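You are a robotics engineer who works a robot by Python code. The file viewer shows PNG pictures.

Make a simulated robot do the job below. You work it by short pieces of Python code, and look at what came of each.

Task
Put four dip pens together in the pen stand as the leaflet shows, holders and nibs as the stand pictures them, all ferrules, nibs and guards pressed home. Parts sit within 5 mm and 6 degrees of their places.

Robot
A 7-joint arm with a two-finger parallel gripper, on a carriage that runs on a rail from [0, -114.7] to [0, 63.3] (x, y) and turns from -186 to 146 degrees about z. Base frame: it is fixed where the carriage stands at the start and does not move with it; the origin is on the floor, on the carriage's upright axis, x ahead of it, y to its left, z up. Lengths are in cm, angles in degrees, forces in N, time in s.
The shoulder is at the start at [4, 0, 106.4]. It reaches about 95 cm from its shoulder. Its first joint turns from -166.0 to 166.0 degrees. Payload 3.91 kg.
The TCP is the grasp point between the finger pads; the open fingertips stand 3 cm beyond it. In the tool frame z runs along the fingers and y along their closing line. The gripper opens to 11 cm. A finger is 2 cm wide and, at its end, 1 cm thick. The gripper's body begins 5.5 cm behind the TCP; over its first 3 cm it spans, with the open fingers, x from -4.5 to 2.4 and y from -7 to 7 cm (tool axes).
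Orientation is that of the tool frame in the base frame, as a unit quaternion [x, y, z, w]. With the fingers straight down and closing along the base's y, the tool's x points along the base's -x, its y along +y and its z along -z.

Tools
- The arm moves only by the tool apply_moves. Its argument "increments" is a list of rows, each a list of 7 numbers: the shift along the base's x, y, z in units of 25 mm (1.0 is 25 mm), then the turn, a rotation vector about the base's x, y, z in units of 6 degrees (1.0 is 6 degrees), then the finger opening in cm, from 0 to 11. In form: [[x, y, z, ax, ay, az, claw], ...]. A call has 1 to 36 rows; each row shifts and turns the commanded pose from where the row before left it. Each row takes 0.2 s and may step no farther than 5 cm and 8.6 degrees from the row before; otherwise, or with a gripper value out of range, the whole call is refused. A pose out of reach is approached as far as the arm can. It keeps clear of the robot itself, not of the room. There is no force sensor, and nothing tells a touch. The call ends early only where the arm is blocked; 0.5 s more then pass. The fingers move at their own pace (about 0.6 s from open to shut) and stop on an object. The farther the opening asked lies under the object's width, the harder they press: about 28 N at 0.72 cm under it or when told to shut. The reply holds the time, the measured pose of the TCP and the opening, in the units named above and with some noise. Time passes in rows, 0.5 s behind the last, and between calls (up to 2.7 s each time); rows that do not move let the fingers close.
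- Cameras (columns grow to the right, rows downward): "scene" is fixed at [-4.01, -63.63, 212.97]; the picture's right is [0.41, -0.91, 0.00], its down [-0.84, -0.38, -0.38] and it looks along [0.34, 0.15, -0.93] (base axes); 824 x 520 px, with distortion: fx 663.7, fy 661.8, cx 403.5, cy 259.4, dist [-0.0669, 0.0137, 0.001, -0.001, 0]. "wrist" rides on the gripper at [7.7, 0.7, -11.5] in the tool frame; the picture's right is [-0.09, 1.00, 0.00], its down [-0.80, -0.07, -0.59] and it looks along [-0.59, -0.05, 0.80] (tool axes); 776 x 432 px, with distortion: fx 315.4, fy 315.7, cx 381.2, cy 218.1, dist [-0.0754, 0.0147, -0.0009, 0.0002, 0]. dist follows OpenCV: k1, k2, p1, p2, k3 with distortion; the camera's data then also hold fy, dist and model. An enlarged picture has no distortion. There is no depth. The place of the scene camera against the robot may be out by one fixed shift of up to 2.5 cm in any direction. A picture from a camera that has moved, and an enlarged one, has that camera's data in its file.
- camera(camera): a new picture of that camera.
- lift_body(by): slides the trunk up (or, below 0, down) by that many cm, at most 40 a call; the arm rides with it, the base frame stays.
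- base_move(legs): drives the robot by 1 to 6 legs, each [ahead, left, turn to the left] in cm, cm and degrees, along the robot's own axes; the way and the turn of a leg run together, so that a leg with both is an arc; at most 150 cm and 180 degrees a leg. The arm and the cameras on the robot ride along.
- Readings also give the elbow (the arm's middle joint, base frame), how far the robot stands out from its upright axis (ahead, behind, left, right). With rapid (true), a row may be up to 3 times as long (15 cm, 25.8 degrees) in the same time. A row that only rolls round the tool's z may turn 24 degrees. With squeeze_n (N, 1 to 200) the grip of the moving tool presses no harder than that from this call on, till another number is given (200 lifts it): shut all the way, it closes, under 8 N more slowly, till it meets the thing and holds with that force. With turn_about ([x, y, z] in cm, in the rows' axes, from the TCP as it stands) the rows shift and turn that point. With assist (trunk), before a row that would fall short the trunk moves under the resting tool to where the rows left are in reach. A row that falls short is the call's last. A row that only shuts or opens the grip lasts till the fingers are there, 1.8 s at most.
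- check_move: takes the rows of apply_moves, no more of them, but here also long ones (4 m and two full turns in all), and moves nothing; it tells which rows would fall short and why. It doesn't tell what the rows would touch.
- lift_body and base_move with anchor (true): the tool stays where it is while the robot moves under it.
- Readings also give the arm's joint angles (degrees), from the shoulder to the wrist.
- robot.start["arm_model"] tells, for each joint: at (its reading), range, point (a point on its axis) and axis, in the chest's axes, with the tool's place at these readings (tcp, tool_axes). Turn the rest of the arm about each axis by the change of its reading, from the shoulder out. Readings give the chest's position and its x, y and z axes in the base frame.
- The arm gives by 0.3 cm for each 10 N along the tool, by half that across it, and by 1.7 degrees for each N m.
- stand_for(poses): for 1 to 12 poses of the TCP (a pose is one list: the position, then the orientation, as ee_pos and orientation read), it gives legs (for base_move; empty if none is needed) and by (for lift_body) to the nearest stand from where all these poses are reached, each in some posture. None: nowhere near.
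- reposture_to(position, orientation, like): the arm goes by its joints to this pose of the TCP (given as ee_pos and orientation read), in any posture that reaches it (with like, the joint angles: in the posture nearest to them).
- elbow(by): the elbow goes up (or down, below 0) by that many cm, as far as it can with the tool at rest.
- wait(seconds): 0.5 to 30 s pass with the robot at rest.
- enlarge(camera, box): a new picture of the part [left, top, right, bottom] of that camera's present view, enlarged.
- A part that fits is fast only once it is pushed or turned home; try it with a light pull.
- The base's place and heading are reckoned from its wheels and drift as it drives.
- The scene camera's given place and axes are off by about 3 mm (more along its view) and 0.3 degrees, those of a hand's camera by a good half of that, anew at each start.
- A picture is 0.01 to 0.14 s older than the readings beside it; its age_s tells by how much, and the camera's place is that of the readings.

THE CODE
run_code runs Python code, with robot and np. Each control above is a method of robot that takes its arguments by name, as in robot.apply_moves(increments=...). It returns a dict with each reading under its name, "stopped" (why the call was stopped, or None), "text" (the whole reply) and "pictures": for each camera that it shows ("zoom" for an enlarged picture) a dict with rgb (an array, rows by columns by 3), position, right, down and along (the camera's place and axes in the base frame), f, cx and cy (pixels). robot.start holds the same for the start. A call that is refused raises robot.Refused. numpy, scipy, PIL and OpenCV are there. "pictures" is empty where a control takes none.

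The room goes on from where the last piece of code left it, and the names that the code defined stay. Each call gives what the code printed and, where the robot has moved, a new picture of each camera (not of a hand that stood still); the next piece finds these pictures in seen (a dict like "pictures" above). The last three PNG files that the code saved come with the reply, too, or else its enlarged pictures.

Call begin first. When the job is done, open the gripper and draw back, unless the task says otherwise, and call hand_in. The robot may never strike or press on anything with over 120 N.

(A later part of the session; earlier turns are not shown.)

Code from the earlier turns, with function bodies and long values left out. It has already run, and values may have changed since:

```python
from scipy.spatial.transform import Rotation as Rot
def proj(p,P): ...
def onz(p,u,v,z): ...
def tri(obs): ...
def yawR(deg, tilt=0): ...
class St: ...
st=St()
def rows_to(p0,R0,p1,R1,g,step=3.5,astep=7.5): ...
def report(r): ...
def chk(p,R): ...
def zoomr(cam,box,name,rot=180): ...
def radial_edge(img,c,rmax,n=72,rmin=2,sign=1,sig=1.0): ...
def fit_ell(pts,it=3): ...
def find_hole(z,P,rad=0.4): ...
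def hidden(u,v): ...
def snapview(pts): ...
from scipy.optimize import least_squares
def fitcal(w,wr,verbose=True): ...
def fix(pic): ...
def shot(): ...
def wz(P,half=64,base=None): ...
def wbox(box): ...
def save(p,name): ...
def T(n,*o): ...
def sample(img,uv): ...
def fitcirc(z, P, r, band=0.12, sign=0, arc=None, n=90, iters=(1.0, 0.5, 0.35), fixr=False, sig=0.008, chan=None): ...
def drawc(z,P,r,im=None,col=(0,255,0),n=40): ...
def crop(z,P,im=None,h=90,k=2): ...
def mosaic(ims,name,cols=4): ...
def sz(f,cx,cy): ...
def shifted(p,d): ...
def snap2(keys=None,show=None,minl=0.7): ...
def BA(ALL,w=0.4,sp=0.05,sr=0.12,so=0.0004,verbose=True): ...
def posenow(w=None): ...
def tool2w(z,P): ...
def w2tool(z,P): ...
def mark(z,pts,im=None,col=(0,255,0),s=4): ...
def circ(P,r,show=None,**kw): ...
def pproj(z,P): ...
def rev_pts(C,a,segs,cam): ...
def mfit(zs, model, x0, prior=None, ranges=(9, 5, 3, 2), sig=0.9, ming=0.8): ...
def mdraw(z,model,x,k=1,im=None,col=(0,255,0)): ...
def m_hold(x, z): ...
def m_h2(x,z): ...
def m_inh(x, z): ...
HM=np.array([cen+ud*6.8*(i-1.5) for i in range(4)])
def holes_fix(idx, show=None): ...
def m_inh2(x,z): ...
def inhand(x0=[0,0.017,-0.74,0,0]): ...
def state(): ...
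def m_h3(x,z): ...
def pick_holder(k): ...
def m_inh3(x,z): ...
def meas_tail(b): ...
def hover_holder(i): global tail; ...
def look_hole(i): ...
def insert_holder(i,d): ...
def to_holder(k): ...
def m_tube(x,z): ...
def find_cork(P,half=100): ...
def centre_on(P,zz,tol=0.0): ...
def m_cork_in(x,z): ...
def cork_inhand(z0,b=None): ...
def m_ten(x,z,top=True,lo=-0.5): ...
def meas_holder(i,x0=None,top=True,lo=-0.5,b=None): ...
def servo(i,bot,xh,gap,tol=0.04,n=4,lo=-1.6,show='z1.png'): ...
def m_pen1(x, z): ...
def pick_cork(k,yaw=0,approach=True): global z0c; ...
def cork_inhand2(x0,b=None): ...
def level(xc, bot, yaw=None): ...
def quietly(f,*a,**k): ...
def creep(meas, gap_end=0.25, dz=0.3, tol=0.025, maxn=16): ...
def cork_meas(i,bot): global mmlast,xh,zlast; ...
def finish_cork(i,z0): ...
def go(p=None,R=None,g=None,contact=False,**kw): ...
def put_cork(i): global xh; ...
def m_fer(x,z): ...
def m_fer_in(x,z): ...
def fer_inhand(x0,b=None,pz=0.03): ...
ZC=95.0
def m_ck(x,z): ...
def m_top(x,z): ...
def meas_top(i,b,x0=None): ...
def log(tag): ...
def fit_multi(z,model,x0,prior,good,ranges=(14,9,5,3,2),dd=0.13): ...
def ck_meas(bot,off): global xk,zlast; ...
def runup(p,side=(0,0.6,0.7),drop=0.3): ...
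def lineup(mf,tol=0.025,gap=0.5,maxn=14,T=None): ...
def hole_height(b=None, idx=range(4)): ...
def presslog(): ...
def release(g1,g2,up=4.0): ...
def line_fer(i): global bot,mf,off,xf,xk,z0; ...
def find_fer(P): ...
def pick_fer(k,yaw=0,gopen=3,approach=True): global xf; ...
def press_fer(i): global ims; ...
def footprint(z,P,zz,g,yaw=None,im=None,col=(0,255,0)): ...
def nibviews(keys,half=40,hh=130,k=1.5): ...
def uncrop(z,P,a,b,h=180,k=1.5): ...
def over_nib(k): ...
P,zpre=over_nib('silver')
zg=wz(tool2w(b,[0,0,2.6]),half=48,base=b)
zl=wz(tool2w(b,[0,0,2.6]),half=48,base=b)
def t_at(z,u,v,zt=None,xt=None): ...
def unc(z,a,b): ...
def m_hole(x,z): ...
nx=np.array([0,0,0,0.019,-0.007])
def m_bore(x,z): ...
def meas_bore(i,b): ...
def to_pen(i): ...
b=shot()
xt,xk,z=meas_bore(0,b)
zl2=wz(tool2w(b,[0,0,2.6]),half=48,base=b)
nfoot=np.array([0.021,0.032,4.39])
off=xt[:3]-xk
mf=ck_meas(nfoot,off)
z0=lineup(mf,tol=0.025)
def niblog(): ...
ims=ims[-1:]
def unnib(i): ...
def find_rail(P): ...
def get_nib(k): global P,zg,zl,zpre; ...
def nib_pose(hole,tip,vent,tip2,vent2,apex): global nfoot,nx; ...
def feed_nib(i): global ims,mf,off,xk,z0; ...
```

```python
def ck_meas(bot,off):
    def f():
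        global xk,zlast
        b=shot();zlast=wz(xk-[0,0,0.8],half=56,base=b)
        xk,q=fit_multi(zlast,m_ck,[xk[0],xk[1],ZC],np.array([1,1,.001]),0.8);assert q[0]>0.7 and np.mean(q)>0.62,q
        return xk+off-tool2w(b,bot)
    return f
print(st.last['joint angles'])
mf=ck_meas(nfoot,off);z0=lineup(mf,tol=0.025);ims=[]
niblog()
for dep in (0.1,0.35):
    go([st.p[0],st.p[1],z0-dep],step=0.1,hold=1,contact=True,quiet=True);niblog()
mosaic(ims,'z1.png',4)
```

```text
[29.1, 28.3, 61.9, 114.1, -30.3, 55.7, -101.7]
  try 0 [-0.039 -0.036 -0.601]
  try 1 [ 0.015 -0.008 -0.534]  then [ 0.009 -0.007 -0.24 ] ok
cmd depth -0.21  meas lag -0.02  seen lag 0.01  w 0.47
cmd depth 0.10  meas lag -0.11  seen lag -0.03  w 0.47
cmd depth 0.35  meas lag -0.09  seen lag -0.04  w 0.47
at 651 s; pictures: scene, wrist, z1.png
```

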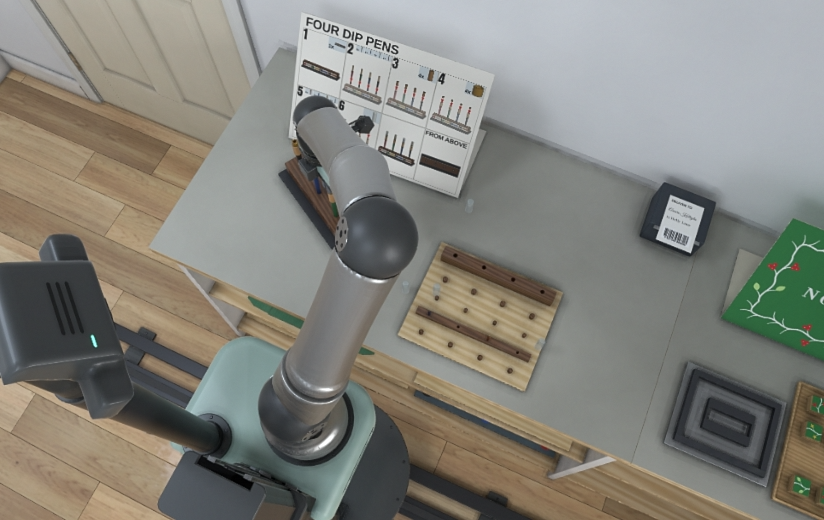

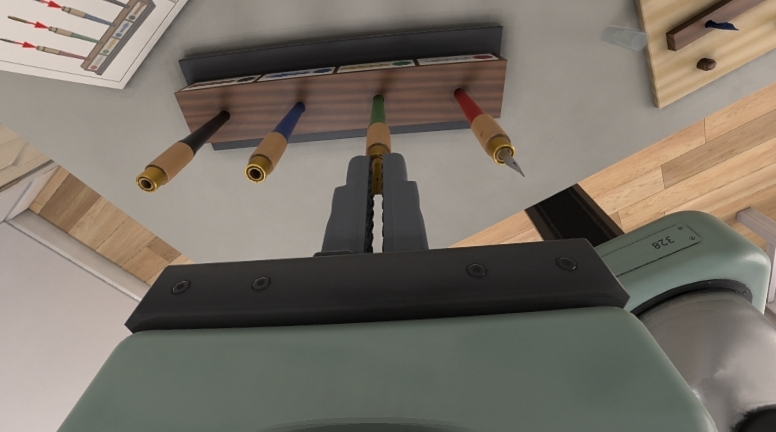

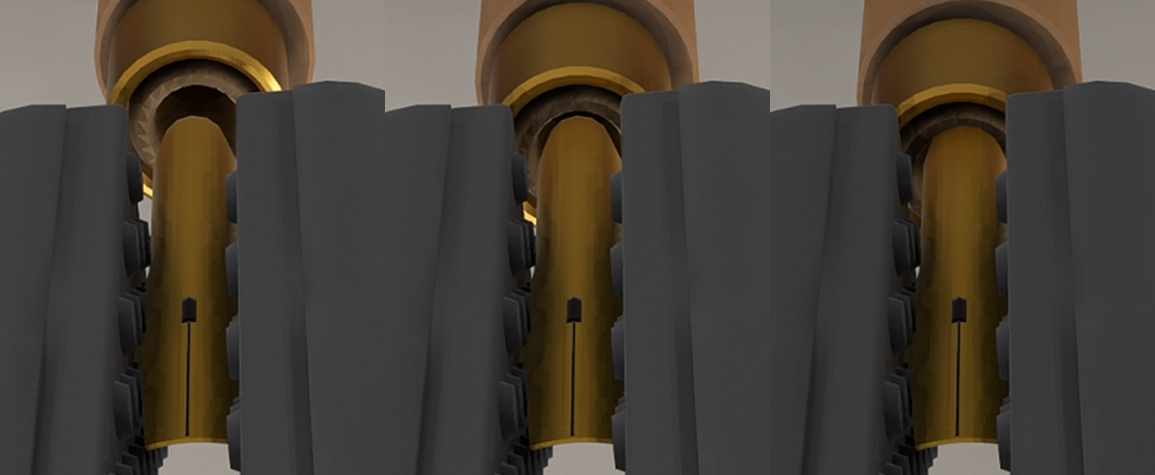

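```python
def press_nib(i):
    global ims
    ims=[]
    for dep in (0.7,1.1,1.58,0.55):
        go([st.p[0],st.p[1],z0-dep],step=0.1,hold=2,contact=True,quiet=True,squeeze_n=200);niblog()
        if dep==0.7: assert st.last['ee_pos'][2]-st.p[2]<0.2
    mosaic(ims,'z3.png',4)
    unnib(i)
    go([st.p[0],st.p[1],106],quiet=True)
press_nib(1)
go([38,-45,106],yawR(75),quiet=True)
st.last=robot.elbow(by=4)
get_nib('blue')
```

```text
cmd depth 0.70  meas lag -0.04  seen lag -0.03  w 0.46
cmd depth 1.10  meas lag -0.08  seen lag -0.06  w 0.46
cmd depth 1.58  meas lag 0.26  seen lag 0.28  w 0.46
cmd depth 0.55  meas lag -0.14  seen lag -0.17  w 0.46
t 659.9 pos [45.3, -26.09, 99.26] err [ 0.06 -0.06 -0.08] aerr [-0.07  0.13 -0.02] w 0.46 stop None
rail hole [ 34.074 -53.028  81.53 ] 0.9666666666666667 tool [-0.063 -0.173  6.886]
t 674.7 pos [34.14, -53.12, 86.11] err [ 0.06 -0.01 -0.09] aerr [ 0.2  -0.09  0.21] w 2.36 stop None
rail hole [ 34.111 -52.933  81.53 ] 0.95 tool [0.01  0.171 4.617]
t 676.2 pos [34.15, -52.79, 84.81] err [ 0.07  0.15 -0.14] aerr [ 0.08 -0.09  0.2 ] w 2.36 stop None
rail hole [ 34.094 -52.897  81.53 ] 0.85 tool [ 0.03  -0.051  3.337]
t 679.0 pos [34.15, -52.79, 84.82] err [ 0.06  0.12 -0.1 ] aerr [ 0.07 -0.08  0.17] w 0.6 stop None
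t 681.2 pos [34.08, -52.97, 88.18] err [-0.01 -0.08 -0.23] aerr [ 0.06 -0.06  0.15] w 0.6 stop None
at 681 s; pictures: scene, wrist, z3.png, z2.png, z1.png
```

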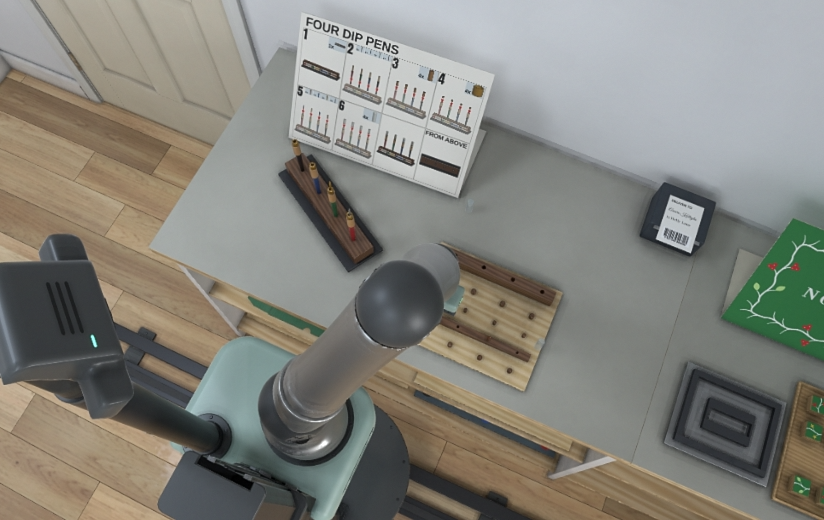

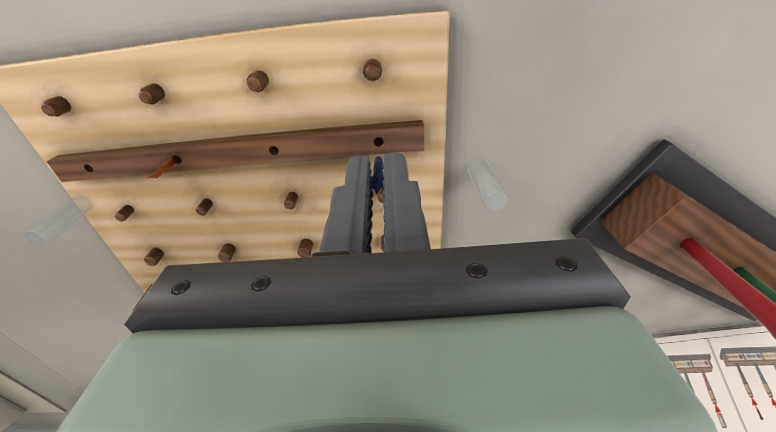

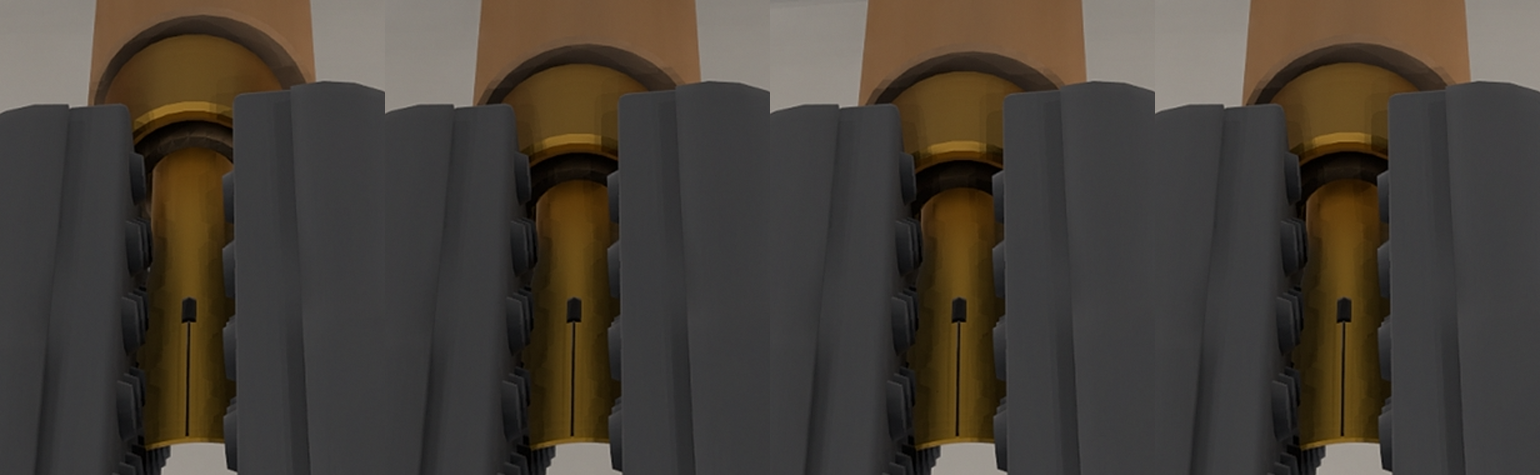

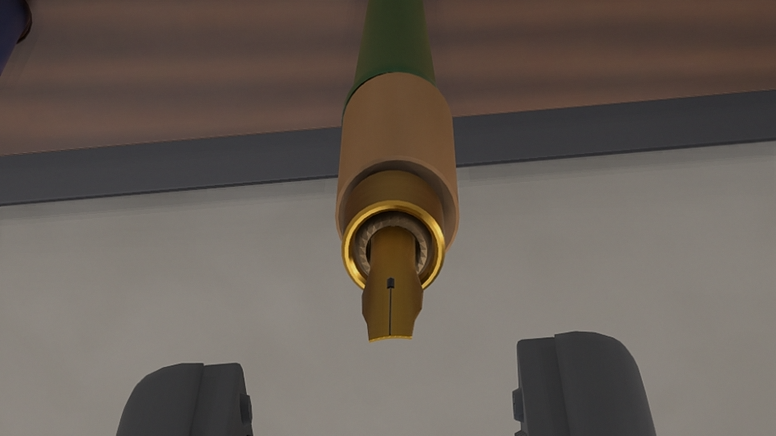

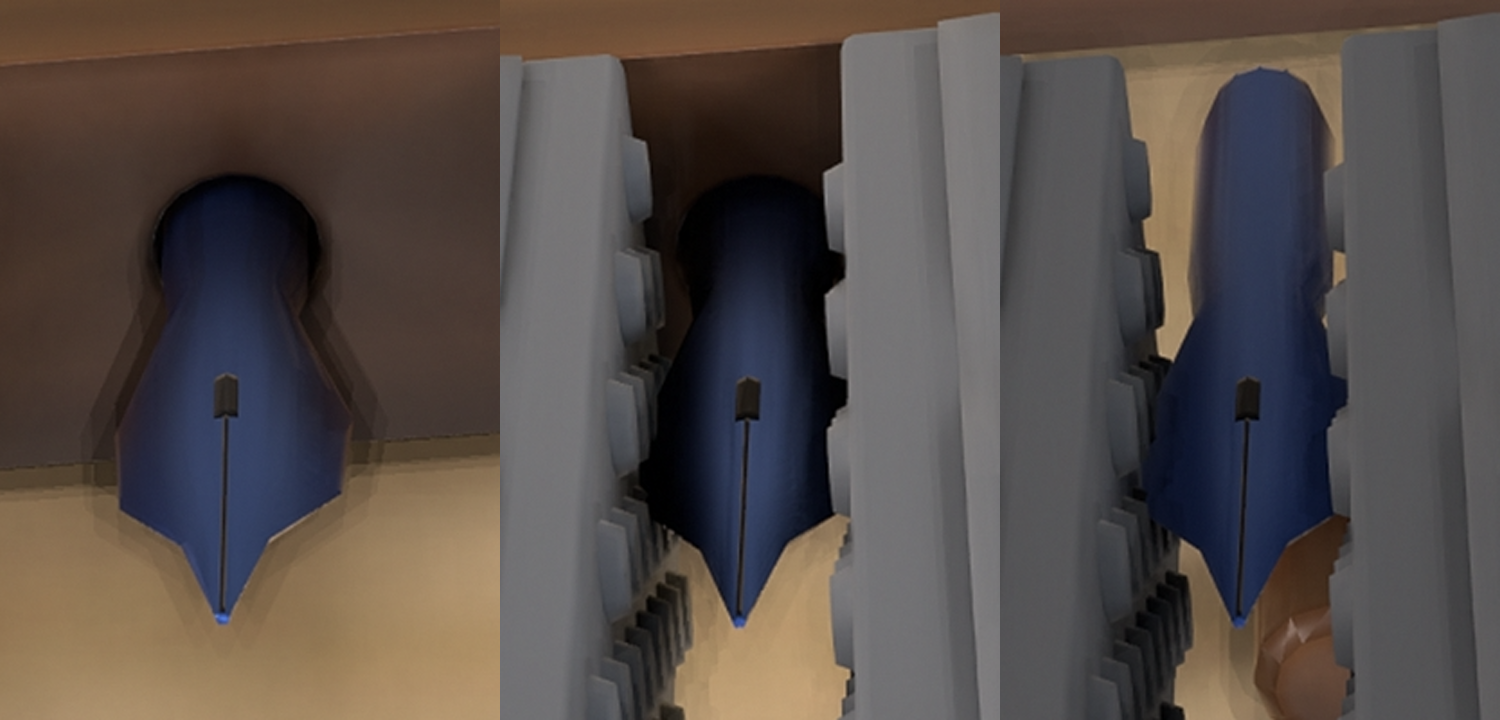

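```python
def nib_pose(hole,tip,vent,tip2,vent2,apex):
    global nfoot,nx
    U=lambda z,a:unc(z,a[0]+110,a[1])
    zh=w2tool(zpre,P)[2];hp=t_at(*U(zpre,hole),zt=zh);O=[]
    for s,a,c in [(0.255,tip,tip2),(0.27,vent,vent2)]:
        p1=t_at(*U(zpre,a),xt=hp[0]+s);p2=t_at(*U(zl,c),zt=p1[2]);O.append(p2-[s,0,0])
    O.append(t_at(*U(zl,apex),zt=zh+0.92)-[0.26,0,0]);O=np.array(O);print(hp,O)
    kx=np.polyfit(O[:,2],O[:,0],1);ky=np.polyfit(O[:,2],O[:,1],1);zf=zh+1.0
    nfoot=np.array([np.polyval(kx,zf),np.polyval(ky,zf),zf]);nx=np.array([0,0,0,-kx[0],-ky[0]-1e-4]);print('foot',nfoot,'tilt',nx[3:])
nib_pose((238,248),(222,619),(226,397),(239,623),(247,399),(262,68))
feed_nib(2)
```

```text
[ 0.05  -0.046  3.337] [[0.032 0.002 0.442]
 [0.039 0.02  1.781]
 [0.051 0.061 4.257]]
foot [0.052 0.061 4.337] tilt [-0.005 -0.016]
t 688.7 pos [48.74, -20.3, 105.93] err [ 0.02  0.01 -0.08] aerr [ 0.11  0.05 -0.14] w 0.6 stop None
t 690.2 pos [48.65, -20.19, 104.47] err [-0.05  0.04  0.01] aerr [ 0.1   0.04 -0.12] w 0.6 stop None
 bore [ 48.697 -20.254  96.12    0.111] [[0.83, 0.94, 0.75, 0.94]] cork [ 48.682 -20.233  95.   ] [1.0, 0.95, 0.86] off [ 0.015 -0.021  1.12 ]
  try 0 [-0.017  0.038 -0.51 ]
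  try 1 [ 0.024 -0.029 -0.496]
  try 2 [ 0.002  0.007 -0.497]  then [-0.01   0.022 -0.219] ok
cmd depth -0.20  meas lag 0.05  seen lag 0.03  w 0.60
cmd depth 0.10  meas lag -0.06  seen lag 0.01  w 0.60
cmd depth 0.35  meas lag -0.06  seen lag -0.00  w 0.60
at 702 s; pictures: scene, wrist, z2.png, z1.png
```

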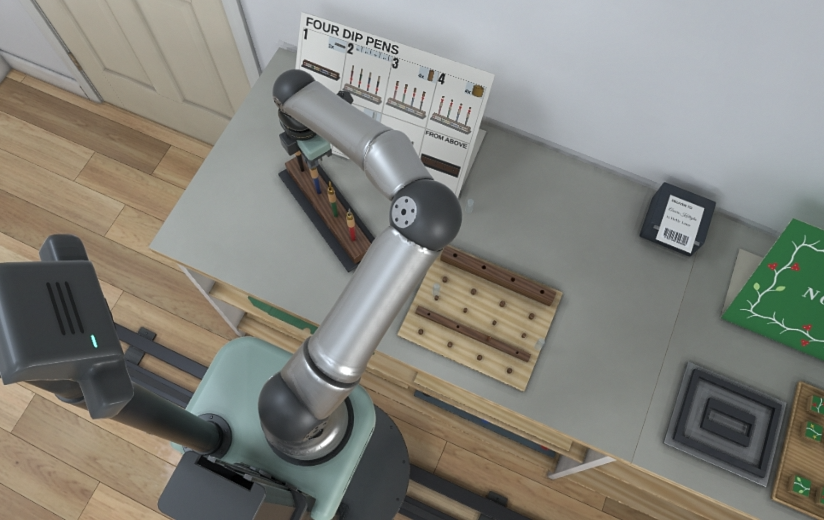

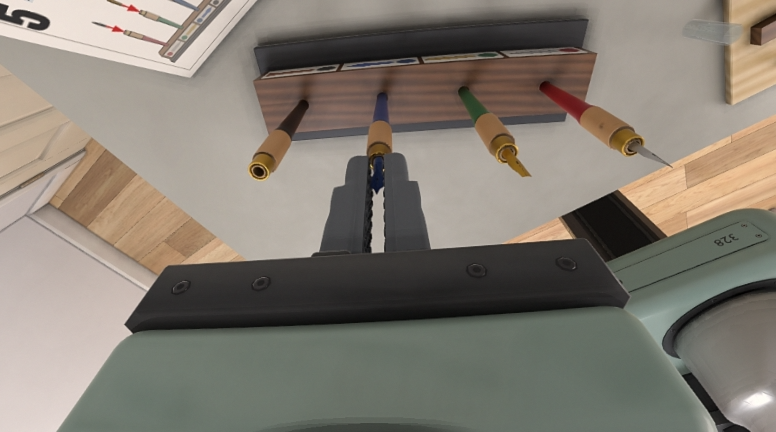

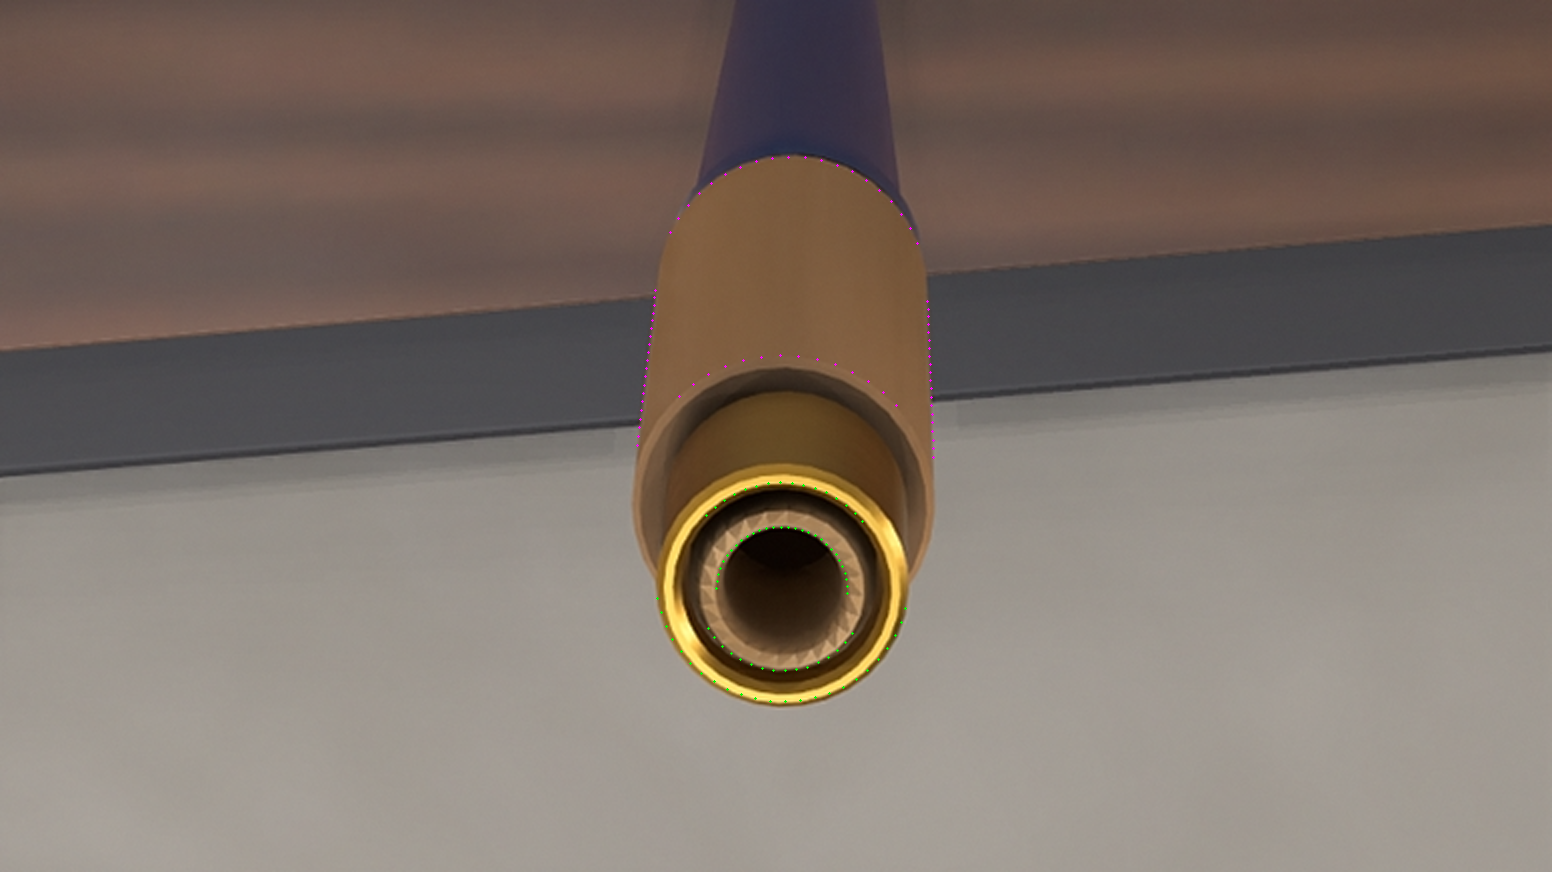

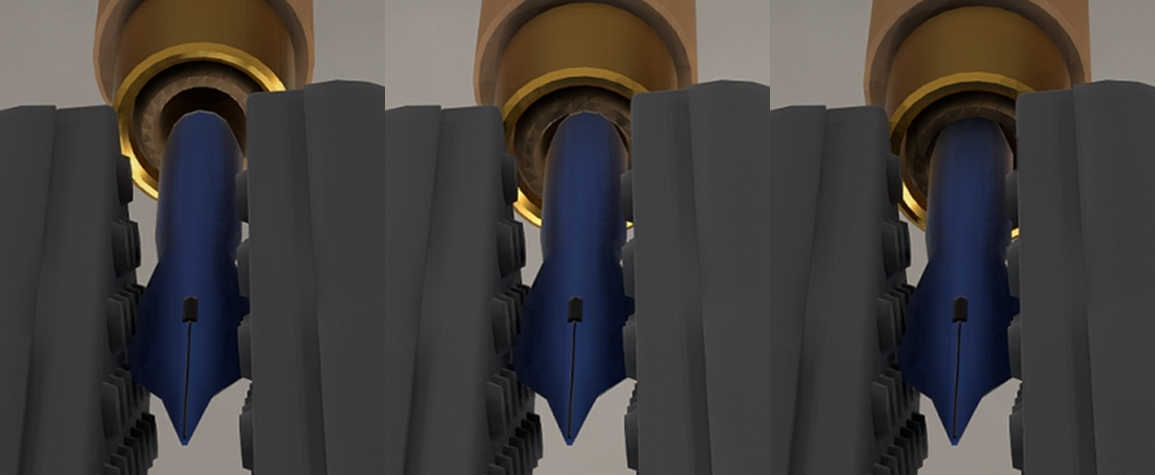

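```python
print(st.last['elbow'],st.last['joint angles'])
press_nib(2)
go([38,-45,106],yawR(75),quiet=True)
st.last=robot.elbow(by=8);print(st.last['elbow'],st.last['joint angles'])
get_nib('copper')
```

```text
[31.91, -51.07, 130.5] [25.6, 49.1, 76.0, 104.3, -50.9, 69.2, -83.3]
cmd depth 0.70  meas lag 0.02  seen lag -0.00  w 0.60
cmd depth 1.10  meas lag -0.05  seen lag 0.02  w 0.60
cmd depth 1.58  meas lag 0.47  seen lag 0.31  w 0.60
cmd depth 0.55  meas lag -0.09  seen lag -0.08  w 0.60
t 710.6 pos [48.67, -20.12, 99.25] err [-0.02  0.13 -0.01] aerr [ 0.09  0.04 -0.11] w 0.6 stop None
[6.54, -45.72, 144.19] [108.9, 5.9, 106.6, 127.4, -7.0, 54.6, -73.2]
rail hole [ 33.926 -65.864  81.53 ] 0.75 tool [0.126 0.024 6.887]
t 725.6 pos [33.98, -65.98, 86.21] err [ 0.08 -0.06  0.01] aerr [ 0.1  -0.1  -0.09] w 2.41 stop None
rail hole [ 34.088 -65.851  81.53 ] 0.7333333333333333 tool [-0.136  0.097  4.676]
t 727.1 pos [34.04, -65.9, 84.78] err [-0.   -0.07 -0.17] aerr [-0.02 -0.1  -0.09] w 2.41 stop None
rail hole [ 34.055 -65.834  81.53 ] 0.9 tool [-0.01   0.035  3.319]
t 730.5 pos [34.04, -65.9, 84.78] err [-0.   -0.06 -0.14] aerr [-0.02 -0.08 -0.08] w 0.72 stop None
t 732.8 pos [34.1, -65.8, 88.26] err [ 0.06  0.04 -0.14] aerr [ 0.21 -0.19  0.05] w 0.72 stop None
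at 733 s; pictures: scene, wrist, z3.png, z2.png, z1.png
```

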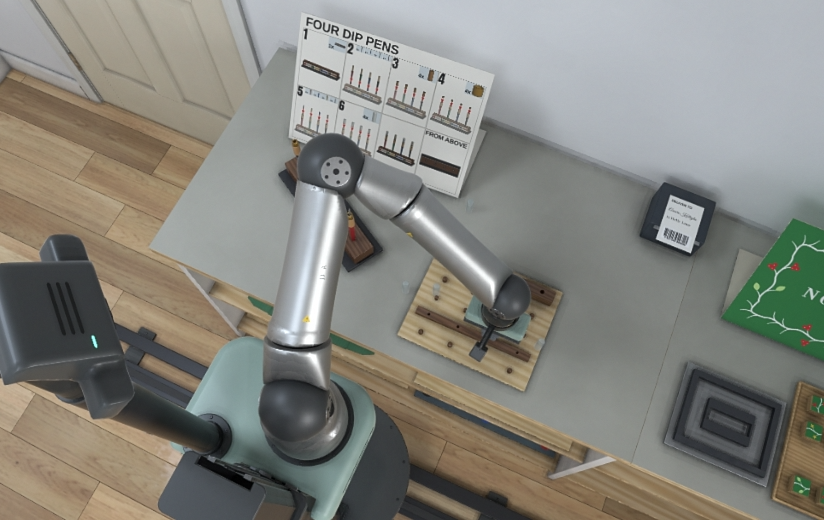

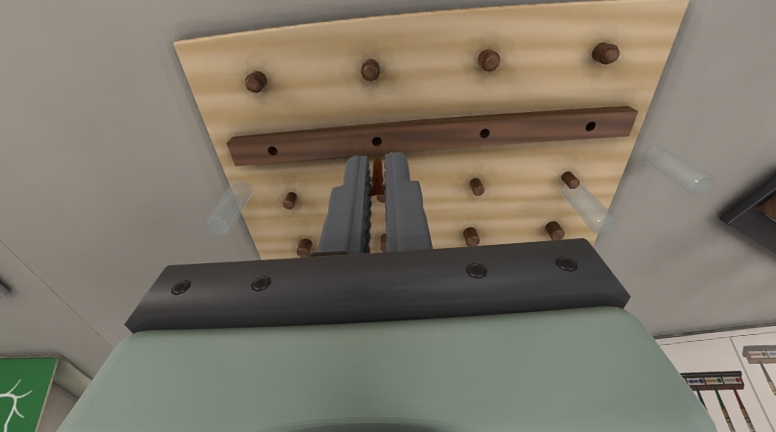

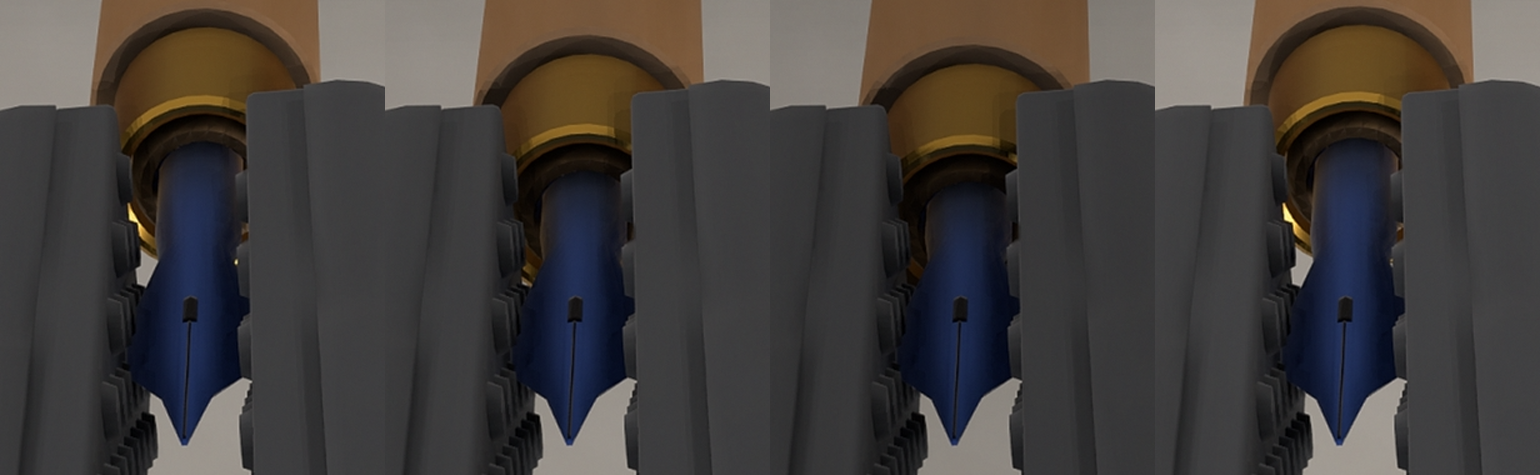

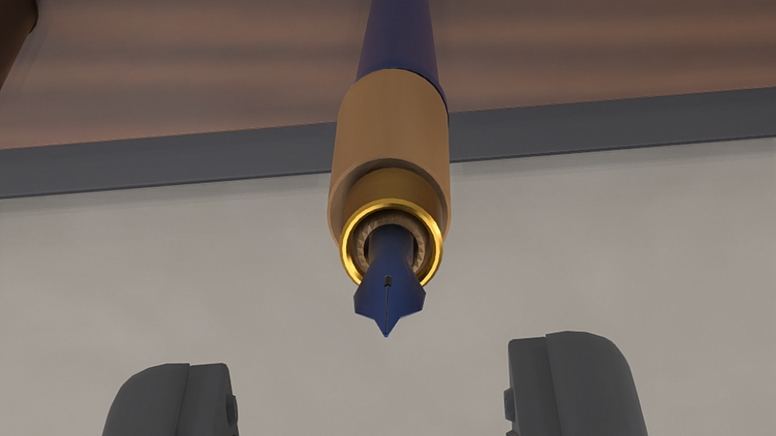

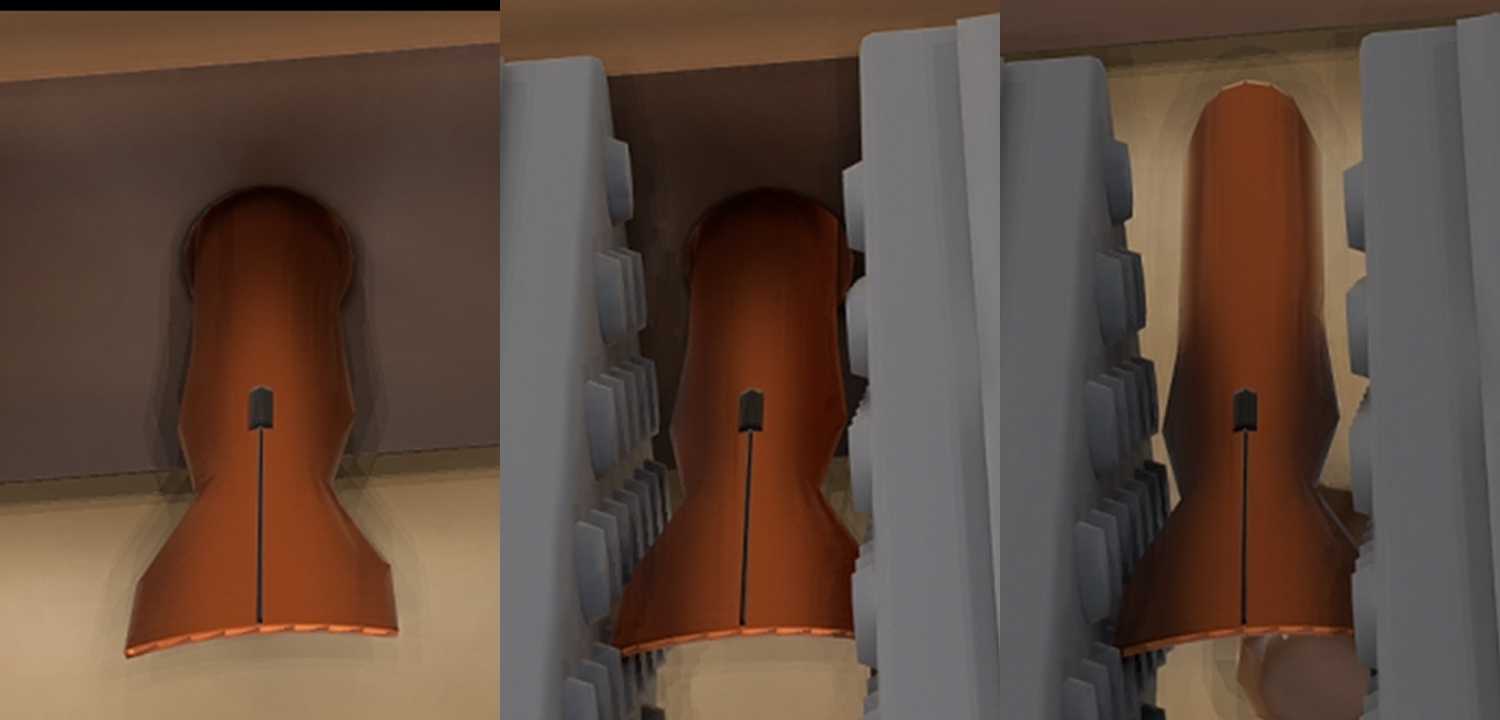

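```python
nib_pose((269,260),(260,627),(261,408),(243,630),(245,411),(248,80))
print(st.last['elbow'],st.last['joint angles'])
go([st.p[0],st.p[1],106],quiet=True)
go([42,-58,108],quiet=True)
print(st.last['elbow'],st.last['joint angles'])
st.last=robot.elbow(by=15);print(st.last['elbow'],st.last['joint angles'],st.last['ee_pos'],st.p)
```

```text
[0.002 0.062 3.319] [[-0.004  0.011  0.457]
 [-0.003  0.01   1.776]
 [ 0.016  0.005  4.239]]
foot [0.015 0.005 4.319] tilt [-0.005  0.001]
[34.62, -34.96, 128.25] [161.1, -53.8, 107.2, 129.3, 68.4, 56.2, -98.0]
[27.47, -24.56, 131.54] [136.7, -49.7, 80.7, 113.7, 49.7, 81.7, -70.7]
[14.56, -39.21, 143.07] [149.2, -12.7, 119.5, 113.7, 12.9, 60.5, -35.4] [41.81, -58.12, 108.03] [ 41.999 -57.988 108.008]
at 737 s; pictures: scene, wrist
```

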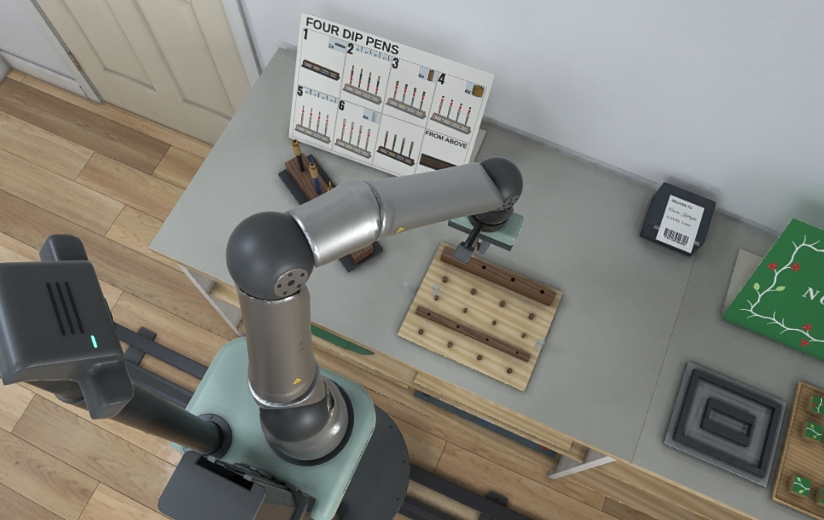

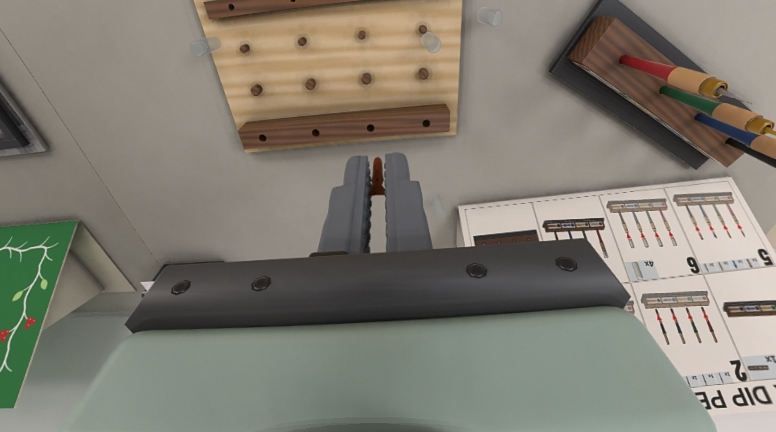

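```python
go([44,-60,116],quiet=True)
r=robot.reposture_to(position=[44,-60,116],orientation=[float(v) for v in yawR(0).as_quat()],like=[22,10,-3,105,0,65,-25]);print(r['text'])
r=robot.wait(seconds=1);st.last=r;st.p=np.array([44.,-60,116]);st.R=yawR(0);report(r)
b=shot();zl2=wz(tool2w(b,[0,0,2.6]),half=48,base=b)
mosaic([crop(z,tool2w(z,[0,0,2.6]),None,200,1.8)[:,110:-110] for z in (zl,zl2)],'z1.png',2)
```

```text
Traceback (most recent call last):
  File "code91", line 3, in <module>
    r=robot.reposture_to(position=[44,-60,116],orientation=[float(v) for v in yawR(0).as_quat()],like=[22,10,-3,105,0,65,-25]);print(r['text'])
Refused: it found no way there; nothing moved
at 738 s; pictures: scene, wrist
```

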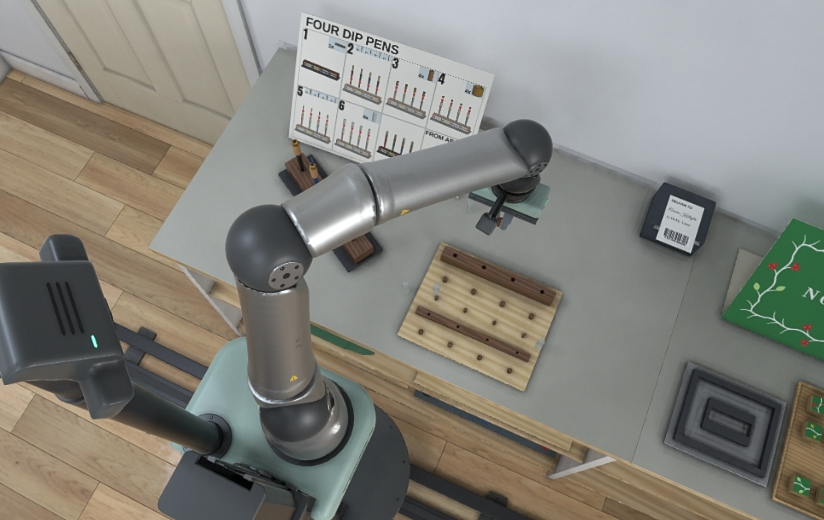

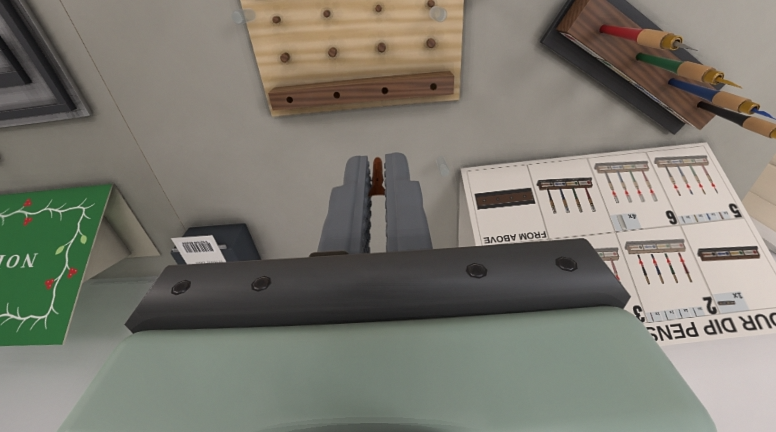

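```python
AM=robot.start['arm_model']
def FK(q):
    R=np.eye(3);t=np.zeros(3)
    for j in range(7):
        Rj=Rot.from_rotvec(np.array(AM['axis'][j])*np.radians(q[j]-AM['at'][j])).as_matrix();pj=np.array(AM['point'][j])
        t=t+R@(pj-Rj@pj);R=R@Rj
    return R@np.array(AM['tcp'])+t+np.array([0,-41.75,106.4]),Rot.from_matrix(R@np.array(AM['tool_axes']).T)
def IK(p,R,q0,fix):
    def res(q):
        P,Q=FK(q);return np.r_[P-p,(Q*R.inv()).as_rotvec(degrees=True)*0.5,[(q[j]-v)*0.3 for j,v in fix.items()]]
    s=least_squares(res,q0);return s.x,s.cost
print(st.last['joint angles'],FK(st.last['joint angles'])[0])
qs=np.array([20,0,0,115,0,65,-20.]);pS,RS=FK(qs);print(pS,(RS*yawR(0).inv()).as_rotvec(degrees=True))
go(pS,yawR(0));print(st.last['joint angles'],st.last['elbow'])
st.last=robot.elbow(by=15);print(st.last['joint angles'],st.last['elbow'])
```

```text
[147.0, -15.3, 111.9, 100.3, 14.8, 74.4, -38.4] [ 44.    -59.856 116.01 ]
[ 39.709 -54.735 112.113] [-0.     0.001 -0.003]
t 739.5 pos [39.8, -54.68, 111.99] err [ 0.09  0.06 -0.12] aerr [ 0.11 -0.23 -0.11] w 0.72 stop None
[126.9, 0.5, 107.2, 115.1, -0.3, 64.9, -19.5] [7.55, -43.09, 144.17]
[126.9, 0.5, 107.2, 115.2, -0.3, 64.9, -19.5] [7.55, -43.09, 144.17]
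at 740 s; pictures: scene, wrist
```

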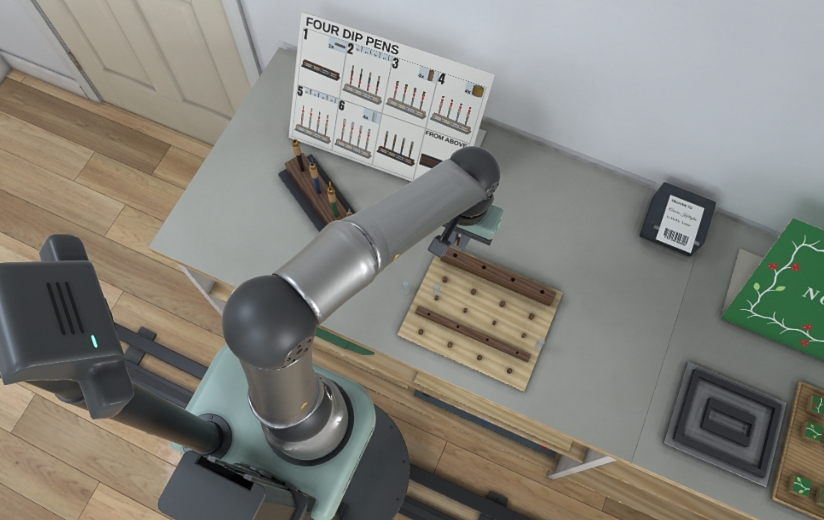

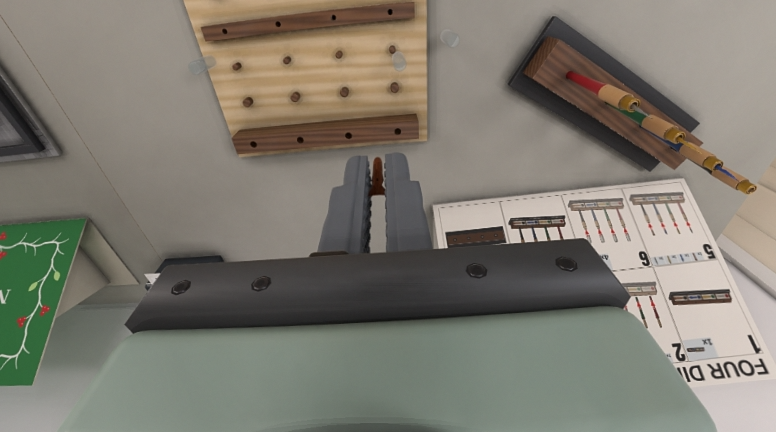

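```python
for j1 in (60,-10):
    try:
        r=robot.reposture_to(position=[float(v) for v in pS],orientation=[float(v) for v in yawR(0).as_quat()],like=[j1,0,j1-20,115,0,65,-20]);print(r['joint angles'],r['ee_pos'],r['stopped'])
    except robot.Refused as e: print('refused',e)
r=robot.wait(seconds=1);st.last=r;st.p=pS.copy();st.R=yawR(0);report(r)
b=shot();zl2=wz(tool2w(b,[0,0,2.6]),half=48,base=b)
mosaic([crop(z,tool2w(z,[0,0,2.6]),None,200,1.8)[:,110:-110] for z in (zl,zl2)],'z1.png',2)
```

```text
[126.9, 0.5, 107.2, 115.1, -0.3, 64.9, -19.5] [39.77, -54.69, 111.98] None
[126.9, 0.5, 107.2, 115.1, -0.3, 65.0, -19.5] [39.77, -54.69, 111.98] None
t 748.9 pos [39.77, -54.69, 111.98] err [ 0.06  0.05 -0.13] aerr [ 0.11 -0.23 -0.11] w 0.72 stop None
at 749 s; pictures: scene, wrist, z1.png
```

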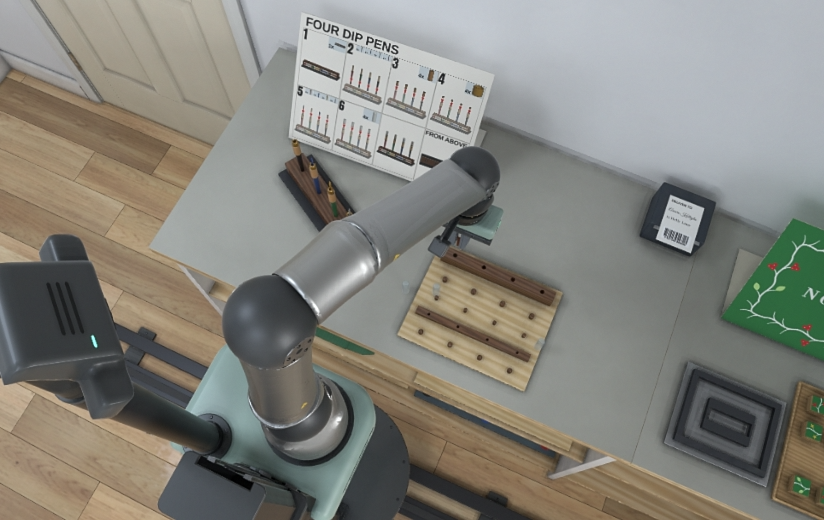

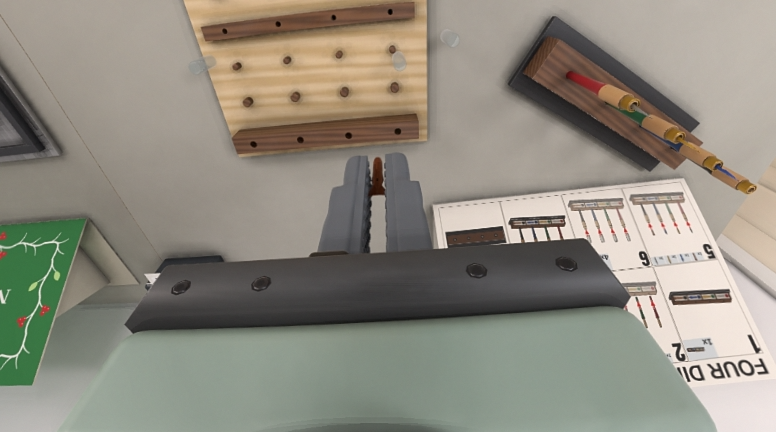

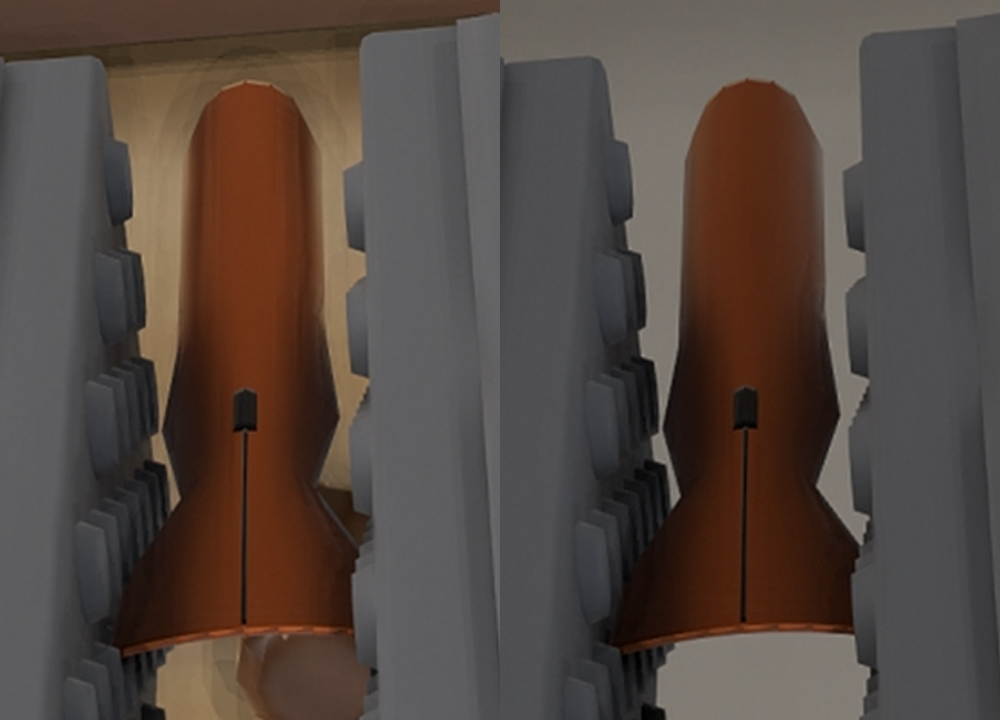

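```python
pT=np.array([46.,-50,112])
q,c=IK(pT,yawR(0),np.array([0,10,-10,108,0,62,-10.]),{2:-15});print(q,c)
try:
    r=robot.reposture_to(position=[float(v) for v in pT],orientation=[float(v) for v in yawR(0).as_quat()],like=[float(v) for v in q]);print(r['joint angles'],r['ee_pos'],r['stopped'])
    r=robot.wait(seconds=1);st.last=r;st.p=pT.copy();st.R=yawR(0);report(r)
except robot.Refused as e: print('refused',e)
b=shot();zl2=wz(tool2w(b,[0,0,2.6]),half=48,base=b)
mosaic([crop(z,tool2w(z,[0,0,2.6]),None,200,1.8)[:,110:-110] for z in (zl,zl2)],'z1.png',2)
```

```text
[ -2.621   7.21  -15.    106.965   2.037  66.08  -13.094] 5.4035637744998006e-17
refused it found no way there; nothing moved
at 749 s; pictures: scene, wrist, z1.png
```

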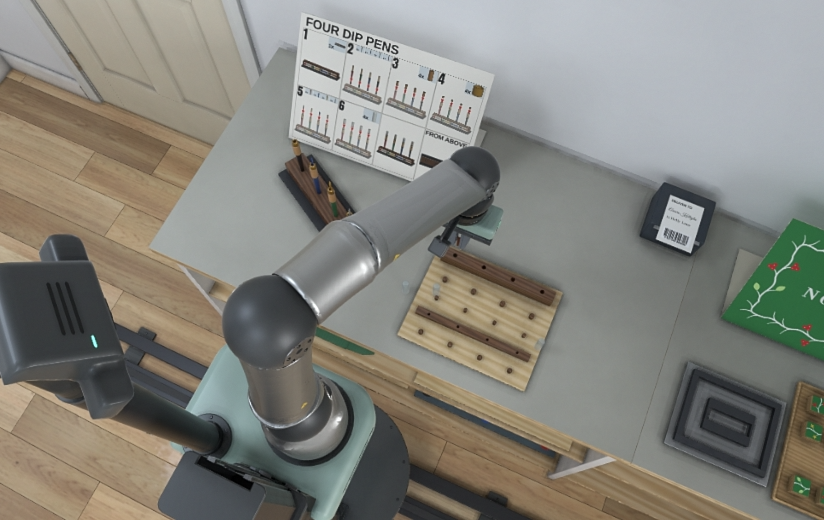

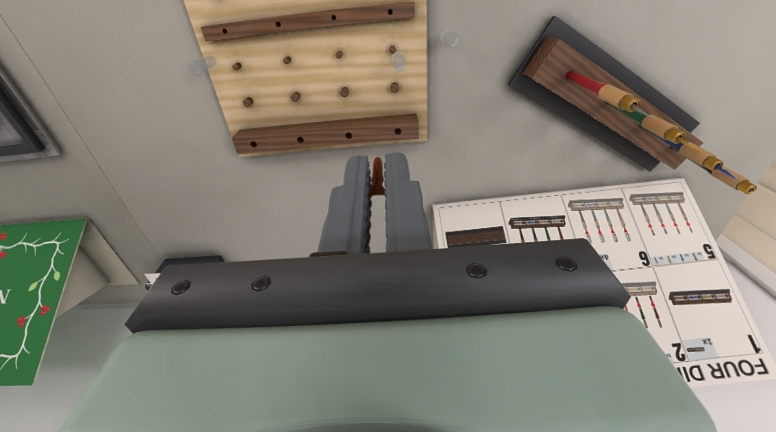

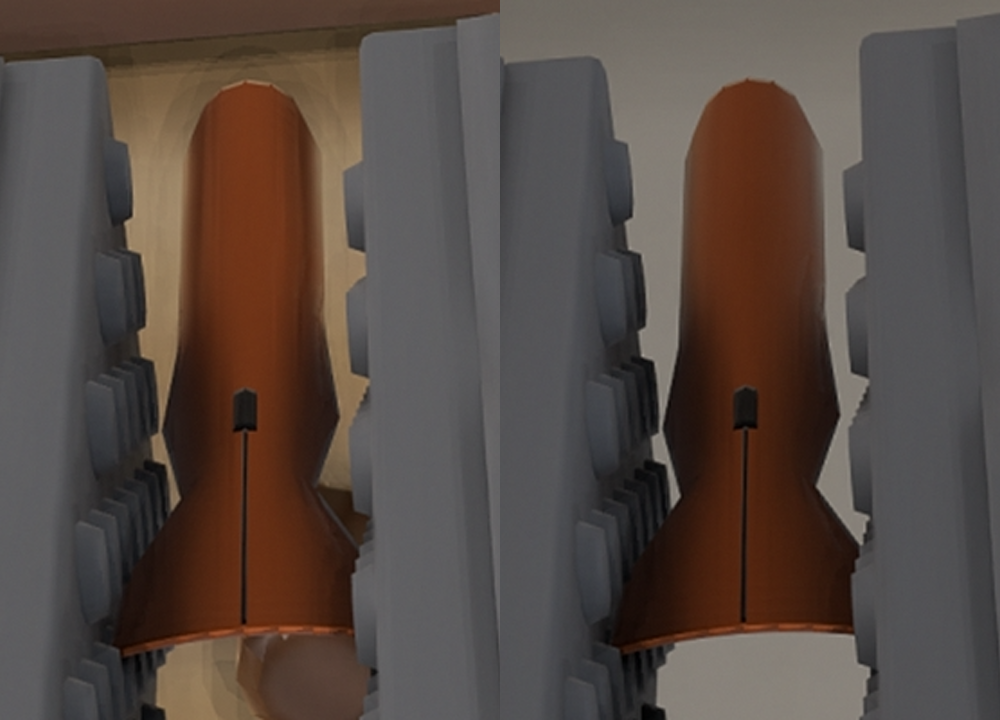

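```python
def polar(bear,rad,z=112.1): return np.array([4+rad*np.cos(np.radians(bear)),-41.75-rad*np.sin(np.radians(bear)),z])
for bear in (30,40,50,60,68):
    go(polar(bear,38),yawR(20-bear),quiet=True);print(bear,st.last['joint angles'])
```

```text
30 [129.6, -0.3, 99.5, 114.9, 0.1, 64.9, -20.3]
40 [136.5, -0.8, 95.9, 114.9, 0.9, 65.2, -21.0]
50 [137.2, 7.4, 92.3, 114.9, -7.9, 65.7, -11.4]
60 [146.1, 8.3, 91.9, 114.8, -9.3, 66.0, -10.2]
68 [154.1, 9.1, 92.4, 114.8, -10.0, 66.1, -9.5]
at 753 s; pictures: scene, wrist
```

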